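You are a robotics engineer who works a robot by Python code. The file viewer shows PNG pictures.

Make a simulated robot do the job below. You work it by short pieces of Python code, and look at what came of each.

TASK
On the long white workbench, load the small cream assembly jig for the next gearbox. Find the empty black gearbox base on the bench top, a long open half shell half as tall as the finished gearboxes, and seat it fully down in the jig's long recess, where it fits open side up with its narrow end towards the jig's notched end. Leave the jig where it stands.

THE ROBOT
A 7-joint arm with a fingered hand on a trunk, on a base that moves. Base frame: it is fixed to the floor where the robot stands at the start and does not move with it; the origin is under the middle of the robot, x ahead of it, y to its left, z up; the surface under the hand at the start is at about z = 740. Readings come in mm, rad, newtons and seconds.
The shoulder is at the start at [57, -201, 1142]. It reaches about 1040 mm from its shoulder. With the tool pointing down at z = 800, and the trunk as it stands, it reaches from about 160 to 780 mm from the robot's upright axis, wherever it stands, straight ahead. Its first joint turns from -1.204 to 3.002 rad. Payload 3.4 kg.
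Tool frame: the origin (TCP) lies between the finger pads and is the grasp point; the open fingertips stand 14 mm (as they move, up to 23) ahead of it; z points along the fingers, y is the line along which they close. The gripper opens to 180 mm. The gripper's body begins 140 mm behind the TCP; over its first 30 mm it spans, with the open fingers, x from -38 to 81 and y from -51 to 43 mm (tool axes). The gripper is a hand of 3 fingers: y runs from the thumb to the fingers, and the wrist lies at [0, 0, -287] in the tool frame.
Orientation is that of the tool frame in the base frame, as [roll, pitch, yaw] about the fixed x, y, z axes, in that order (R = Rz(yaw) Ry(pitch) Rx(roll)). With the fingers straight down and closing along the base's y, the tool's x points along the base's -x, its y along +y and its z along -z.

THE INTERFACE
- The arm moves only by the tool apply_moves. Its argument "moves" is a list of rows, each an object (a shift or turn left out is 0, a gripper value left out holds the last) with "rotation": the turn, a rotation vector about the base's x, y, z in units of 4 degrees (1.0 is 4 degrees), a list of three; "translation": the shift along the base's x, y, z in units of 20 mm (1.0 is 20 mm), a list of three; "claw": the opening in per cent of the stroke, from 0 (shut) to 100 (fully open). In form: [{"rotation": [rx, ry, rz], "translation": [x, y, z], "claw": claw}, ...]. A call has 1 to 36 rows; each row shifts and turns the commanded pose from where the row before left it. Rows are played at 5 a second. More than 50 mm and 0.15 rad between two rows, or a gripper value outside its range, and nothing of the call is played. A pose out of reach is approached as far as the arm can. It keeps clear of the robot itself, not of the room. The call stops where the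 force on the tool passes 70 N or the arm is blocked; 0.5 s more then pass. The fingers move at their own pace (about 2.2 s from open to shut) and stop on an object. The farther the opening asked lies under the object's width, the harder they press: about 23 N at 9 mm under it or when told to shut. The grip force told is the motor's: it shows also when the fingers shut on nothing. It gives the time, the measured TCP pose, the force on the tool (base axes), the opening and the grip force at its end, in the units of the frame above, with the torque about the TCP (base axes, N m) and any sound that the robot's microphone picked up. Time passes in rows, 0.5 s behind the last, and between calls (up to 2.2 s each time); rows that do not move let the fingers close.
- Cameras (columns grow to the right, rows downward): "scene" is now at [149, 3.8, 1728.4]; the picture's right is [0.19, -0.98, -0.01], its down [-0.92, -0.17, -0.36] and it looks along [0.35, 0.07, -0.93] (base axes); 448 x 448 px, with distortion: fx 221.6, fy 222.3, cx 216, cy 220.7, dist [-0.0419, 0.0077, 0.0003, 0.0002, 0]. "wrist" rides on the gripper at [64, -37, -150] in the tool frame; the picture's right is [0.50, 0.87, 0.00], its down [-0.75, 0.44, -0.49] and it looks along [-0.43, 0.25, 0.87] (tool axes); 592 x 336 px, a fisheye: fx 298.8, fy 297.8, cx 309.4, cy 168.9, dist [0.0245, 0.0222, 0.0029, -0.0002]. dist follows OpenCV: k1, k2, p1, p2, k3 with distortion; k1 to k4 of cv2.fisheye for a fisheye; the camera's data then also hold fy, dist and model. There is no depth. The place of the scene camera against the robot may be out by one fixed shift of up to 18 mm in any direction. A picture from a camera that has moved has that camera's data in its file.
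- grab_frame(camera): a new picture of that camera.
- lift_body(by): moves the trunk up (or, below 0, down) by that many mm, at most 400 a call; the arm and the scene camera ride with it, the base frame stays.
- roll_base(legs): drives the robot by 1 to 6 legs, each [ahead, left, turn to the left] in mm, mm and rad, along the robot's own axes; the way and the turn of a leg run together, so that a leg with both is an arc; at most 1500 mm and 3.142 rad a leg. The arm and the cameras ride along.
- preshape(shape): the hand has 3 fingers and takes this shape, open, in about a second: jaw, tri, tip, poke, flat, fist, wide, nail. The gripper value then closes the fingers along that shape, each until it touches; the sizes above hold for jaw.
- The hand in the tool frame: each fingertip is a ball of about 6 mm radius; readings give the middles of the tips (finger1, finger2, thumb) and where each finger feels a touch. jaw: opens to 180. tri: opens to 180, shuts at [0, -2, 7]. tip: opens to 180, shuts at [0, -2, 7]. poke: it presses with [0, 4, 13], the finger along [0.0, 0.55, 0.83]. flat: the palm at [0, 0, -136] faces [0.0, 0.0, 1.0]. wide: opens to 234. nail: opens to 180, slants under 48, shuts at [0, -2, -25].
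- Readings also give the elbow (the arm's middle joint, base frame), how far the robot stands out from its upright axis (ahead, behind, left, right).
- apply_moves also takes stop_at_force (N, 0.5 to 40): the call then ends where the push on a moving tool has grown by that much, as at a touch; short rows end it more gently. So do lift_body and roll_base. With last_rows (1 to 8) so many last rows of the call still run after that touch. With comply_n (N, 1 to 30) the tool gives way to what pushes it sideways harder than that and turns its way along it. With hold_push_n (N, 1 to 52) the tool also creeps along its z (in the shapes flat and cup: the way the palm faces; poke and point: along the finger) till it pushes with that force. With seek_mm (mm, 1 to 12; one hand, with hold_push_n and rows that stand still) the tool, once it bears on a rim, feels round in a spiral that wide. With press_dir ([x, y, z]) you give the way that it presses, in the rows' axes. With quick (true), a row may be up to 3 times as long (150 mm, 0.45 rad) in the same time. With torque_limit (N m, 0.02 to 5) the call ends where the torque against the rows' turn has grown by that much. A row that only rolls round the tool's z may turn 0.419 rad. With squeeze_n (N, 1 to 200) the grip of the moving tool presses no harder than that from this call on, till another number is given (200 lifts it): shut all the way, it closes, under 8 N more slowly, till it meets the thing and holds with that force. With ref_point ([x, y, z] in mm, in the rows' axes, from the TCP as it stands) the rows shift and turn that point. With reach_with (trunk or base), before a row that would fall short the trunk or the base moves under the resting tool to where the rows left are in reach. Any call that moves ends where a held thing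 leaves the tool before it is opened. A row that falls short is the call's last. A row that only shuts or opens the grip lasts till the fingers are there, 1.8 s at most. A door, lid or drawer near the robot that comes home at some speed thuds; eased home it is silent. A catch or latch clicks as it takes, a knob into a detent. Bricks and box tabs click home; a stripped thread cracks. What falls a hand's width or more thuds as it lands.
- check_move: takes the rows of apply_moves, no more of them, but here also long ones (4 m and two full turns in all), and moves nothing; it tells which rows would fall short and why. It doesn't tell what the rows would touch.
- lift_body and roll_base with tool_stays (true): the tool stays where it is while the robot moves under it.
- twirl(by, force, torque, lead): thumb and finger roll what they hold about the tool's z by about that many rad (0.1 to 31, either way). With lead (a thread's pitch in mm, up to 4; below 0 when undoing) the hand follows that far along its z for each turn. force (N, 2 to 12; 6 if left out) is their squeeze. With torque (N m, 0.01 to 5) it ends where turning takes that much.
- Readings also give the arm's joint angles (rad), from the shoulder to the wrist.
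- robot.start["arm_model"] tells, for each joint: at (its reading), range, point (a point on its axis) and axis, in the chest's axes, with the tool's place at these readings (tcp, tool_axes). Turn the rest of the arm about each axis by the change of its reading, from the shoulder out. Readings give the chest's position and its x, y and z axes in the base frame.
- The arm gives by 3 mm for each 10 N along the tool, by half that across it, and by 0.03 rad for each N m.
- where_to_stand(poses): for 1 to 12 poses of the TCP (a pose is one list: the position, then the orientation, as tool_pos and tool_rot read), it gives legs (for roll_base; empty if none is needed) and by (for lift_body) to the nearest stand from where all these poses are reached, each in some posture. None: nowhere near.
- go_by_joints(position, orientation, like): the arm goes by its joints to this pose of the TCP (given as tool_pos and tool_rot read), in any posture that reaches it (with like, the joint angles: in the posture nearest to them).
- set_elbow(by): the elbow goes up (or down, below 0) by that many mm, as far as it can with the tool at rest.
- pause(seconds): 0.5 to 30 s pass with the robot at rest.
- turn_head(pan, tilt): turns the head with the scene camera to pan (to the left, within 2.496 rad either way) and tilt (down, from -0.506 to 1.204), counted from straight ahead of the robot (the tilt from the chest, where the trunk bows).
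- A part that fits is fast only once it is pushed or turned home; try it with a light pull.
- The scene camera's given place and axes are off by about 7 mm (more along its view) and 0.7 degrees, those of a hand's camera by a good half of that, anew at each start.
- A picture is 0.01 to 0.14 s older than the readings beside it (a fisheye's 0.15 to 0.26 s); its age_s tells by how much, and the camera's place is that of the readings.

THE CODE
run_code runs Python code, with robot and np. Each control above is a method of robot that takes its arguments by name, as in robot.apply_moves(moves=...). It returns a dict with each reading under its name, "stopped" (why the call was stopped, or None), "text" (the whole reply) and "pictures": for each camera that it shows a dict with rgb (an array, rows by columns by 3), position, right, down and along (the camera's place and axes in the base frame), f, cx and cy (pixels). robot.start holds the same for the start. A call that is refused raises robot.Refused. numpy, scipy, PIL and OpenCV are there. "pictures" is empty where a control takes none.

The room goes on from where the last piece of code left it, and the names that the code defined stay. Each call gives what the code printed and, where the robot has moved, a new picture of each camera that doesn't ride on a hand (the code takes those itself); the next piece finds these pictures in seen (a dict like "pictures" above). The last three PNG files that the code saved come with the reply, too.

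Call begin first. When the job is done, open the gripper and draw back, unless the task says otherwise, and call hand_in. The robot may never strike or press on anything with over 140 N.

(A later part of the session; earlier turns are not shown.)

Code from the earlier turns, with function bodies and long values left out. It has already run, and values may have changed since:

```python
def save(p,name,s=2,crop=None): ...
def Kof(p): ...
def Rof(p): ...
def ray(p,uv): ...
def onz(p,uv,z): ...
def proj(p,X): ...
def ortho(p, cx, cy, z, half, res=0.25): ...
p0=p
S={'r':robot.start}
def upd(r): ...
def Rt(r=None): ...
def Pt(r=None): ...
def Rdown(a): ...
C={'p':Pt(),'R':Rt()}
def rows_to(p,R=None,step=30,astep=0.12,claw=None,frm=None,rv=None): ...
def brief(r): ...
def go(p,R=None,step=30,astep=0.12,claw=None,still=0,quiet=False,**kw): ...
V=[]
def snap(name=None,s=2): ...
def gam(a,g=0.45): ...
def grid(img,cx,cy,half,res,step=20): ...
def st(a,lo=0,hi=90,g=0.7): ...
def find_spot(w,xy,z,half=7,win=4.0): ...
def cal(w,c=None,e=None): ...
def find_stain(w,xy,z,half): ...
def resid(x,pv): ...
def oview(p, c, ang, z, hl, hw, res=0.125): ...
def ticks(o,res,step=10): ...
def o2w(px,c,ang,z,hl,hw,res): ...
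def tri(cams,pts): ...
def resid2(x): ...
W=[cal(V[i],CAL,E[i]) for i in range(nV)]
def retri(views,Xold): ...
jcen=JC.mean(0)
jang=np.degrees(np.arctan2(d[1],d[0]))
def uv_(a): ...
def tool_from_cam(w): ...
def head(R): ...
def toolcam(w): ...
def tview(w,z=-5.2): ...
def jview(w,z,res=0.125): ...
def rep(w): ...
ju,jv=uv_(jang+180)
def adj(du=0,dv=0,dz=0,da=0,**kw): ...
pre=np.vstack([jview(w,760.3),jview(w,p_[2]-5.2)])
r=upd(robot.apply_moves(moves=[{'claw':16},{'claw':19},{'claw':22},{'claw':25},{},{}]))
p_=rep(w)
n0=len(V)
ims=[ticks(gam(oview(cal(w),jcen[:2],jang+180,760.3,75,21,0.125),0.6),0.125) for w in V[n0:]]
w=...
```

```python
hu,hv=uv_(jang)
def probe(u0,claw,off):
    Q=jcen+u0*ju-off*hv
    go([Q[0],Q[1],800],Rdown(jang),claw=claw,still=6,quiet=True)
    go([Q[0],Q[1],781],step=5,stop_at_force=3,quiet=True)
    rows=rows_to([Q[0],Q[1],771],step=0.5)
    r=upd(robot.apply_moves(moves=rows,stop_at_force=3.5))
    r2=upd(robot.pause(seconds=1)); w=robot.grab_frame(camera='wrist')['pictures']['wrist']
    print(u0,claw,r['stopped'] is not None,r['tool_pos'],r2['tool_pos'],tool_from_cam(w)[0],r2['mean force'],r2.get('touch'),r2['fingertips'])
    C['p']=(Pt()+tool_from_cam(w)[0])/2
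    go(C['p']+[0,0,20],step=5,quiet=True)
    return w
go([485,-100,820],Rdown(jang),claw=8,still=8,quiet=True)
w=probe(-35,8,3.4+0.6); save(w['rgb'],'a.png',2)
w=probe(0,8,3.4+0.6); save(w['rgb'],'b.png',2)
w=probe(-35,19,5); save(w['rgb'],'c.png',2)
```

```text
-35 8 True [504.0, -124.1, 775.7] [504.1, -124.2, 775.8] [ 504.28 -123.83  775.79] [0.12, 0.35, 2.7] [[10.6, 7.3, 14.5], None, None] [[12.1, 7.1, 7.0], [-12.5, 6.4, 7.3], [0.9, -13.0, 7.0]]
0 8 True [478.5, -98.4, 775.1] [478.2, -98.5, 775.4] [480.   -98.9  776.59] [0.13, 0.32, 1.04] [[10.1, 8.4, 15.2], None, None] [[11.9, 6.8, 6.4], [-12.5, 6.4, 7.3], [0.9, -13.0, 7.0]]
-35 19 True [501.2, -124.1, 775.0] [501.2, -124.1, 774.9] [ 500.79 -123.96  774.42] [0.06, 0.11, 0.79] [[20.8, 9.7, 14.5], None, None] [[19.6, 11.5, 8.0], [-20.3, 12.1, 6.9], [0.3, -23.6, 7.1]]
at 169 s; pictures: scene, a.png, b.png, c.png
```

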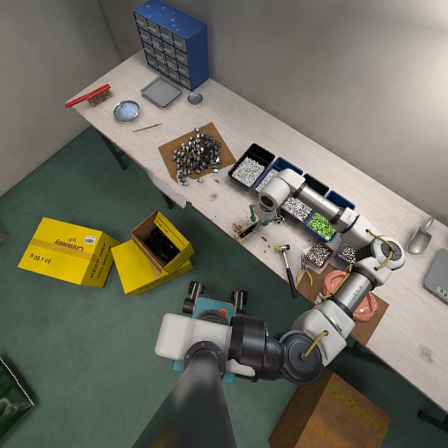

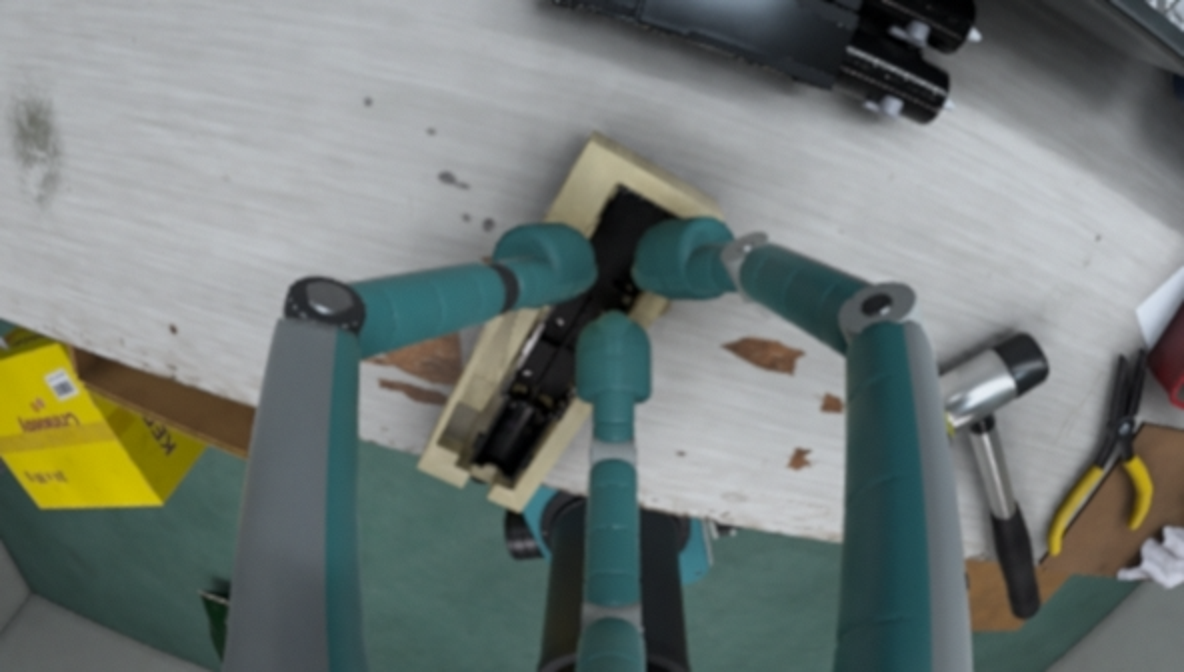

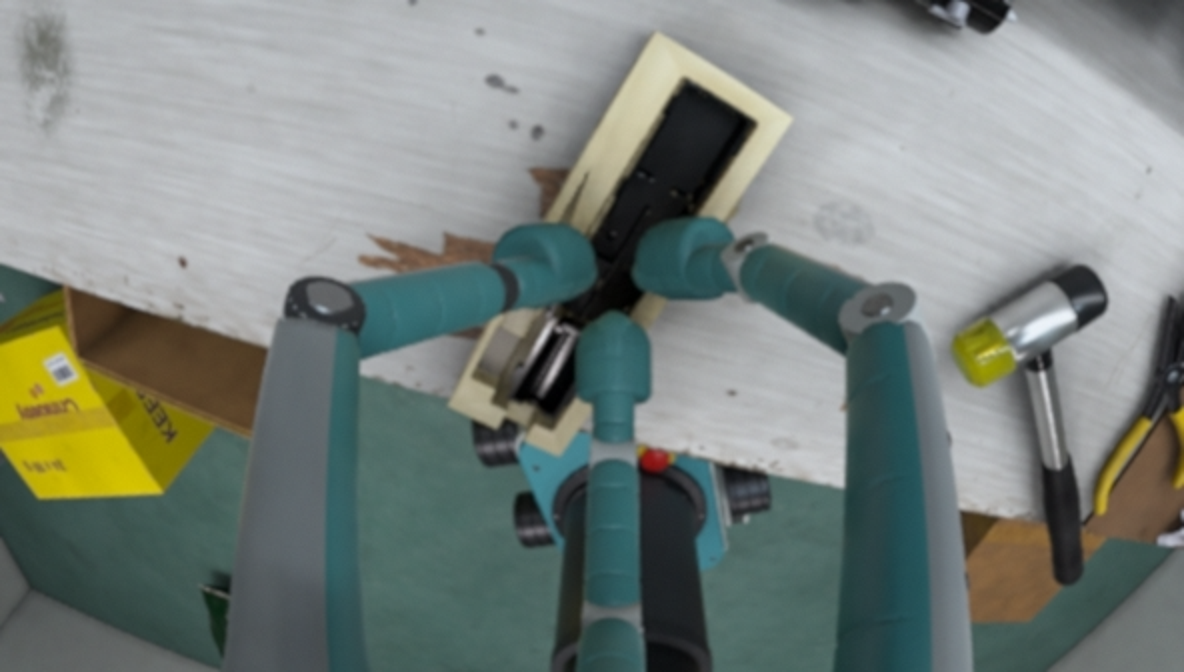

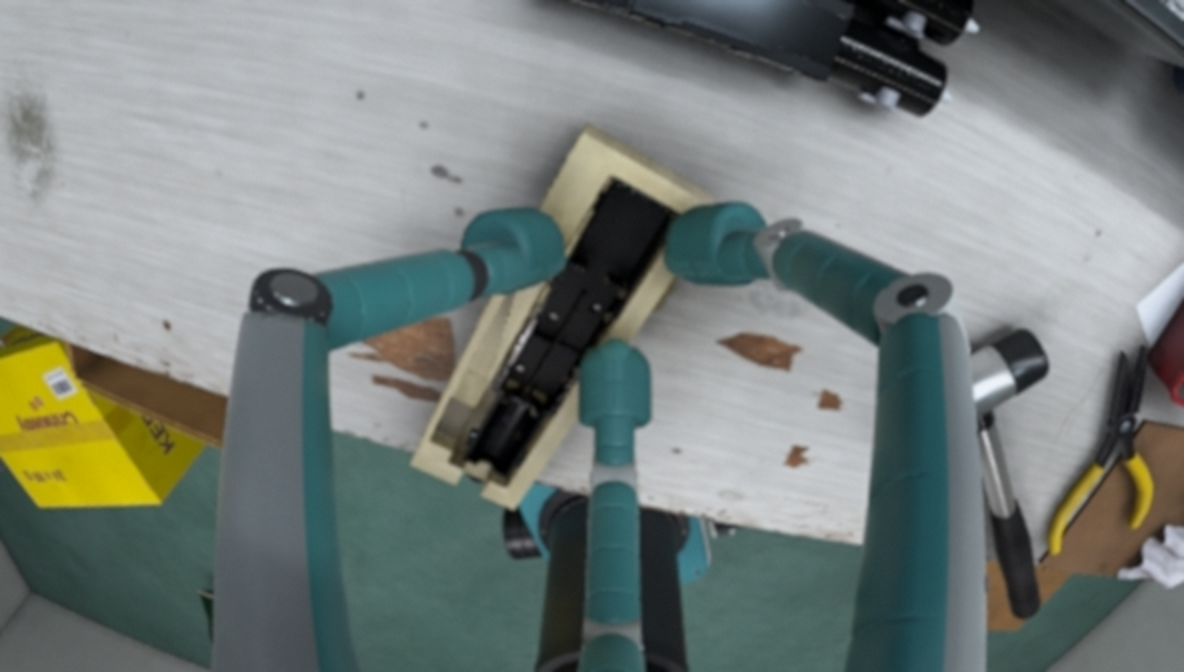

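```python
def probe2(hd,u0,claw,vc,f=3.5):
    # finger1 lands at (u0, vc) of the jig frame
    a,b=uv_(hd); r_={8:13.7,19:23.4}[claw]
    Q=jcen+u0*ju+vc*jv-(r_*0.866*a-r_*0.5*b)
    go([Q[0],Q[1],795],Rdown(hd),claw=claw,still=5,quiet=True)
    go([Q[0],Q[1],780],step=5,still=1,quiet=True)
    r=upd(robot.apply_moves(moves=rows_to([Q[0],Q[1],771],step=0.4),stop_at_force=f))
    r2=upd(robot.pause(seconds=1)); w=robot.grab_frame(camera='wrist')['pictures']['wrist']
    pc=tool_from_cam(w)[0]; pm=(Pt()+pc)/2
    ts=[None if t is None else [round(float(x),1) for x in ((pm+Rt().apply(t)-jcen)@ju,(pm+Rt().apply(t)-jcen)@jv)] for t in r2.get('touch',[])]
    print(round(hd),u0,vc,'z',r['tool_pos'][2],r2['tool_pos'][2],round(pc[2],1),'F',r2['mean force'][2],'touch uv',ts,r2['tool_rot'])
    C['p']=pm; go(C['p']+[0,0,18],step=5,quiet=True)
    return w
PW=[]
for u0,vc,cl in ((-40,11,8),(-40,17,19),(-10,11,8)):
    PW.append(probe2(jang,u0,cl,vc))
go([485,-100,820],Rdown(jang),quiet=True); go([485,-100,820],Rdown(47),quiet=True); go([485,-100,820],Rdown(jang+180),quiet=True)
for u0,vc,cl in ((-20,-10,8),(-20,-17,19),(8,-10,8),(-25,-17,19),(-25,-10,8)):
    PW.append(probe2(jang+180,u0,cl,vc))
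save(PW[-1]['rgb'],'a.png',2)
```

```text
-43 -40 11 z 776.0 776.3 774.7 F 1.95 touch uv [[-40.4, 10.2], None, None] [3.14, 0.006, -0.751]
-43 -40 17 z 774.0 774.2 775.8 F 1.25 touch uv [[-40.4, 17.1], None, None] [3.139, 0.006, -0.75]
-43 -10 11 z 775.7 775.6 775.6 F 1.84 touch uv [[-10.5, 12.1], None, None] [3.14, 0.006, -0.75]
137 -20 -10 z 775.8 775.5 776.7 F 1.94 touch uv [[-19.6, -9.0], [-43.9, -10.1], None] [3.14, -0.004, 2.388]
137 -20 -17 z 773.8 773.9 775.3 F 2.22 touch uv [None, [-61.7, -16.6], None] [3.138, -0.002, 2.388]
137 8 -10 z 775.1 775.1 775.7 F 2.32 touch uv [None, [-14.9, -9.2], None] [3.138, -0.002, 2.388]
137 -25 -17 z 774.6 774.6 775.8 F 0.98 touch uv [None, None, [-47.1, 18.3]] [3.14, -0.004, 2.388]
137 -25 -10 z 775.6 775.4 775.3 F 1.82 touch uv [None, [-47.9, -10.7], None] [3.138, -0.004, 2.388]
at 245 s; pictures: scene, a.png
```

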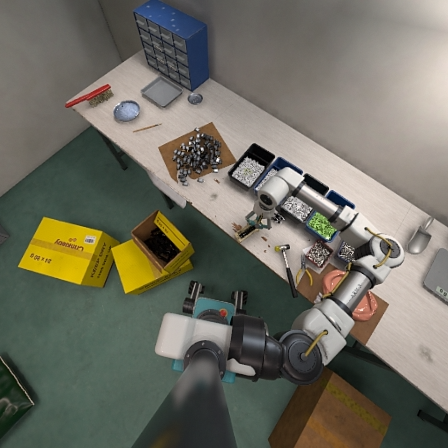

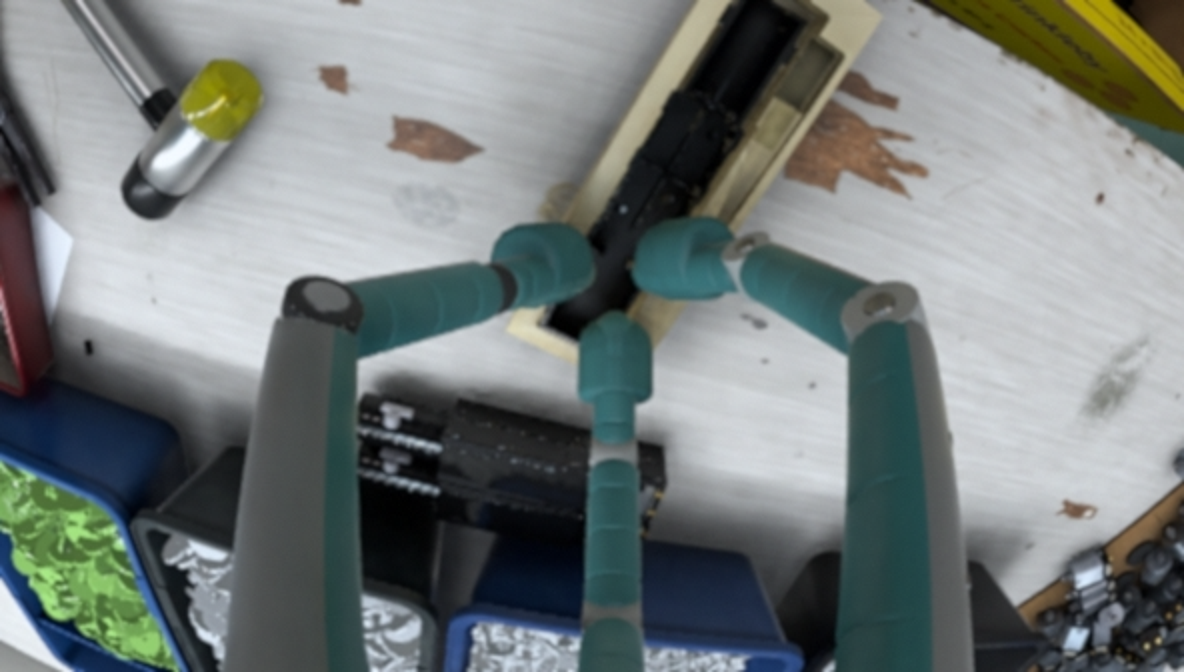

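```python
go([480,-92,835],step=10,quiet=True)
go([480,-92,835],Rdown(45),claw=100,still=6,quiet=True)
w=snap('a.png')
save(np.vstack([ticks(gam(oview(x,jcen[:2],jang+180,760.3,80,30,0.15),0.7),0.15) for x in (W[14],cal(w))]),'b.png',1)
go([440,-170,970],Rdown(0),step=25,still=2)
sc=robot.grab_frame(camera='scene')['pictures']['scene']
save(np.hstack([p0['rgb'][100:330,140:400],sc['rgb'][100:330,140:400]]),'c.png',3)
```

```text
view 38 [499.7 -22.2 984.8] [-0.13 -0.47 -0.87]
{'stopped': None, 'clock': 254.1, 'tool_pos': [438.1, -172.9, 968.5], 'tool_rot': [3.14, 0.004, -0.003], 'wrist_force': [-0.1, -0.2, -0.3], 'torque': [-0.01, -0.01, 0.02], 'opening': 180.3, 'grasp_force': 0.1, 'joint angles': [1.766, 0.923, -1.33, 2.005, -1.407, 1.824, -0.459]}
at 254 s; pictures: scene, a.png, b.png, c.png
```

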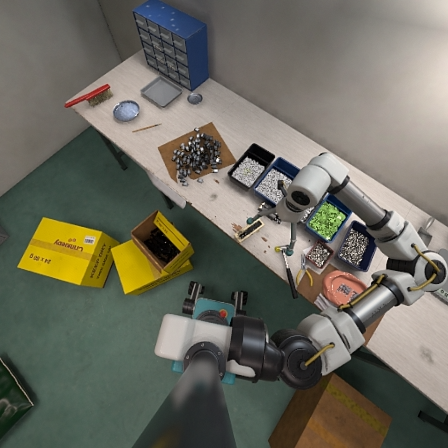

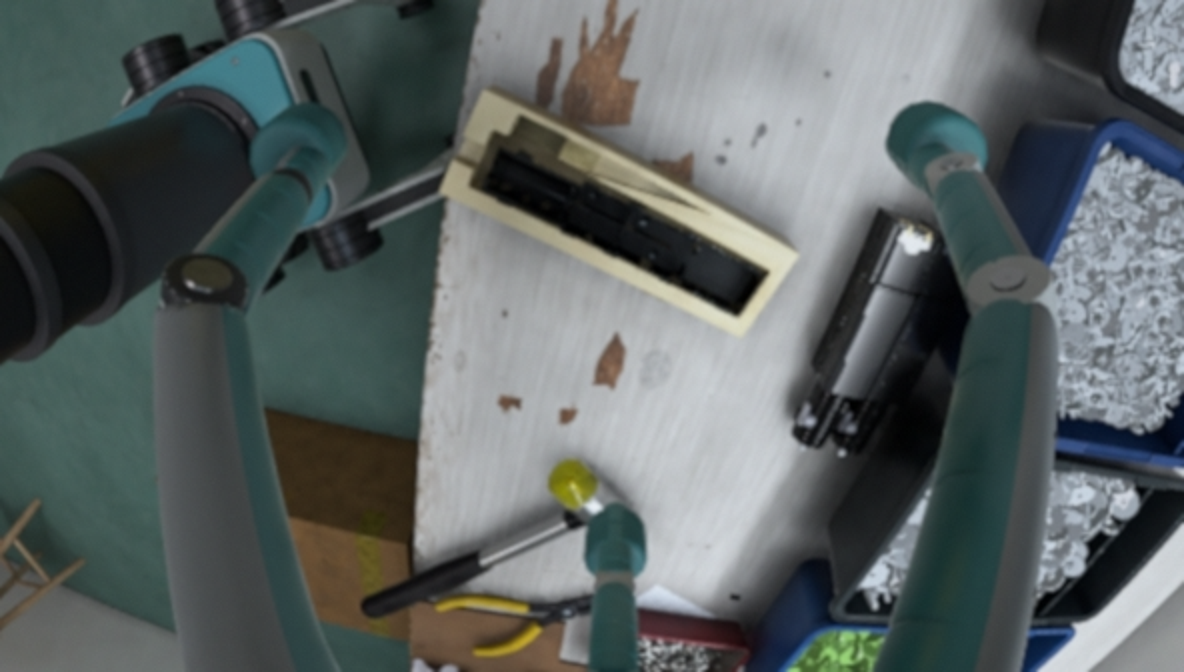

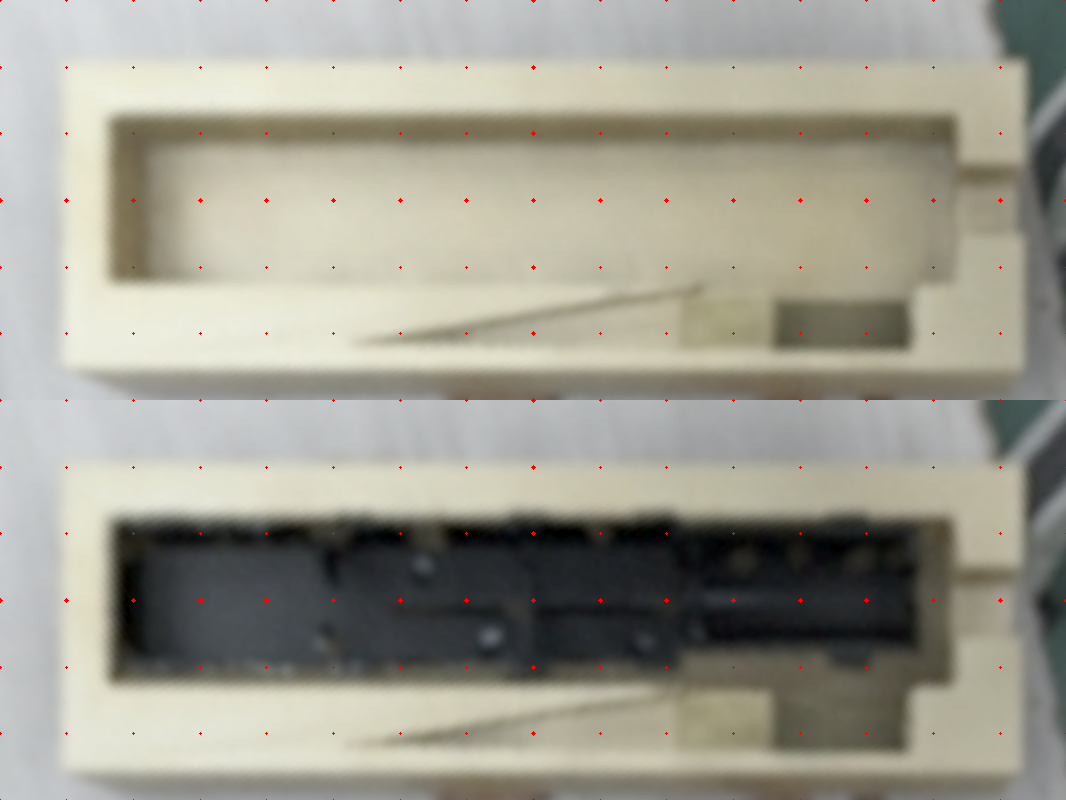

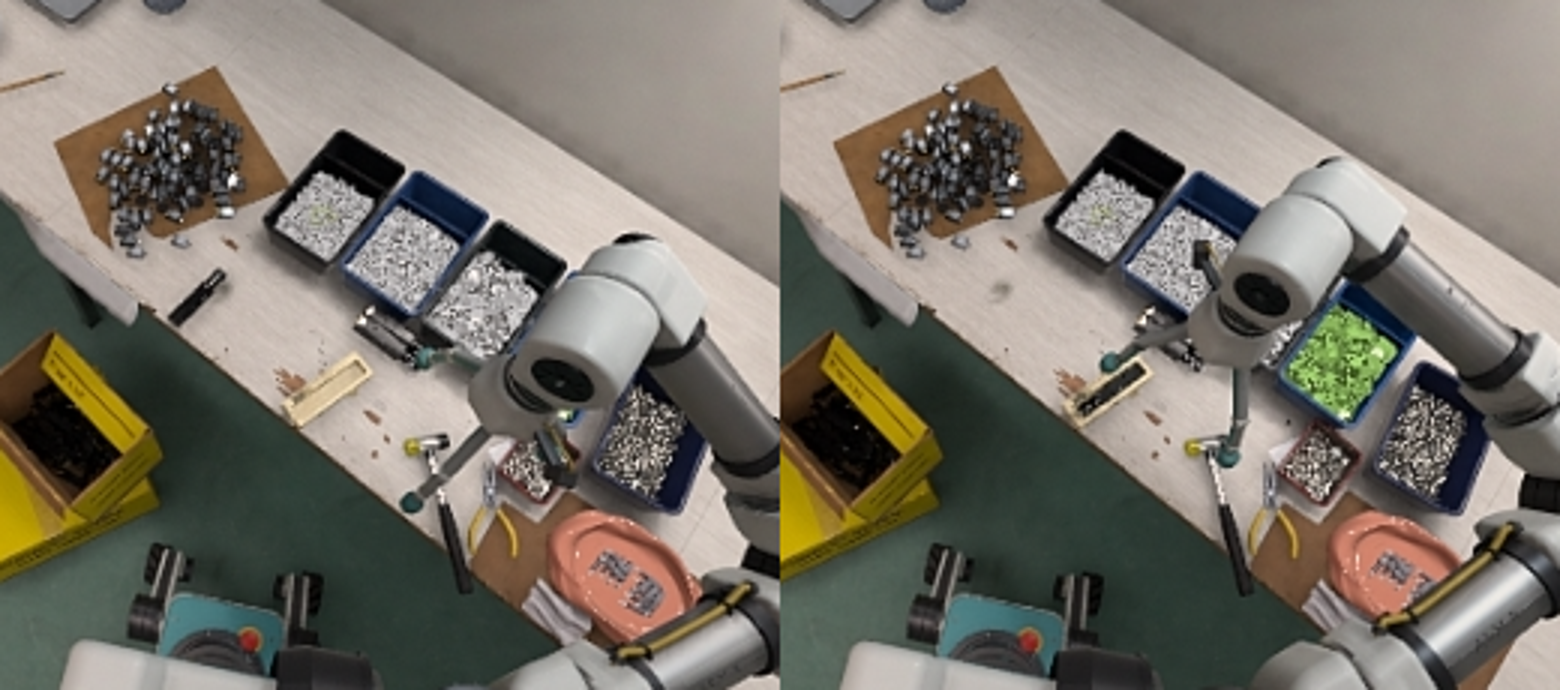

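Request:
hand_in()

```text
Handed in.
```

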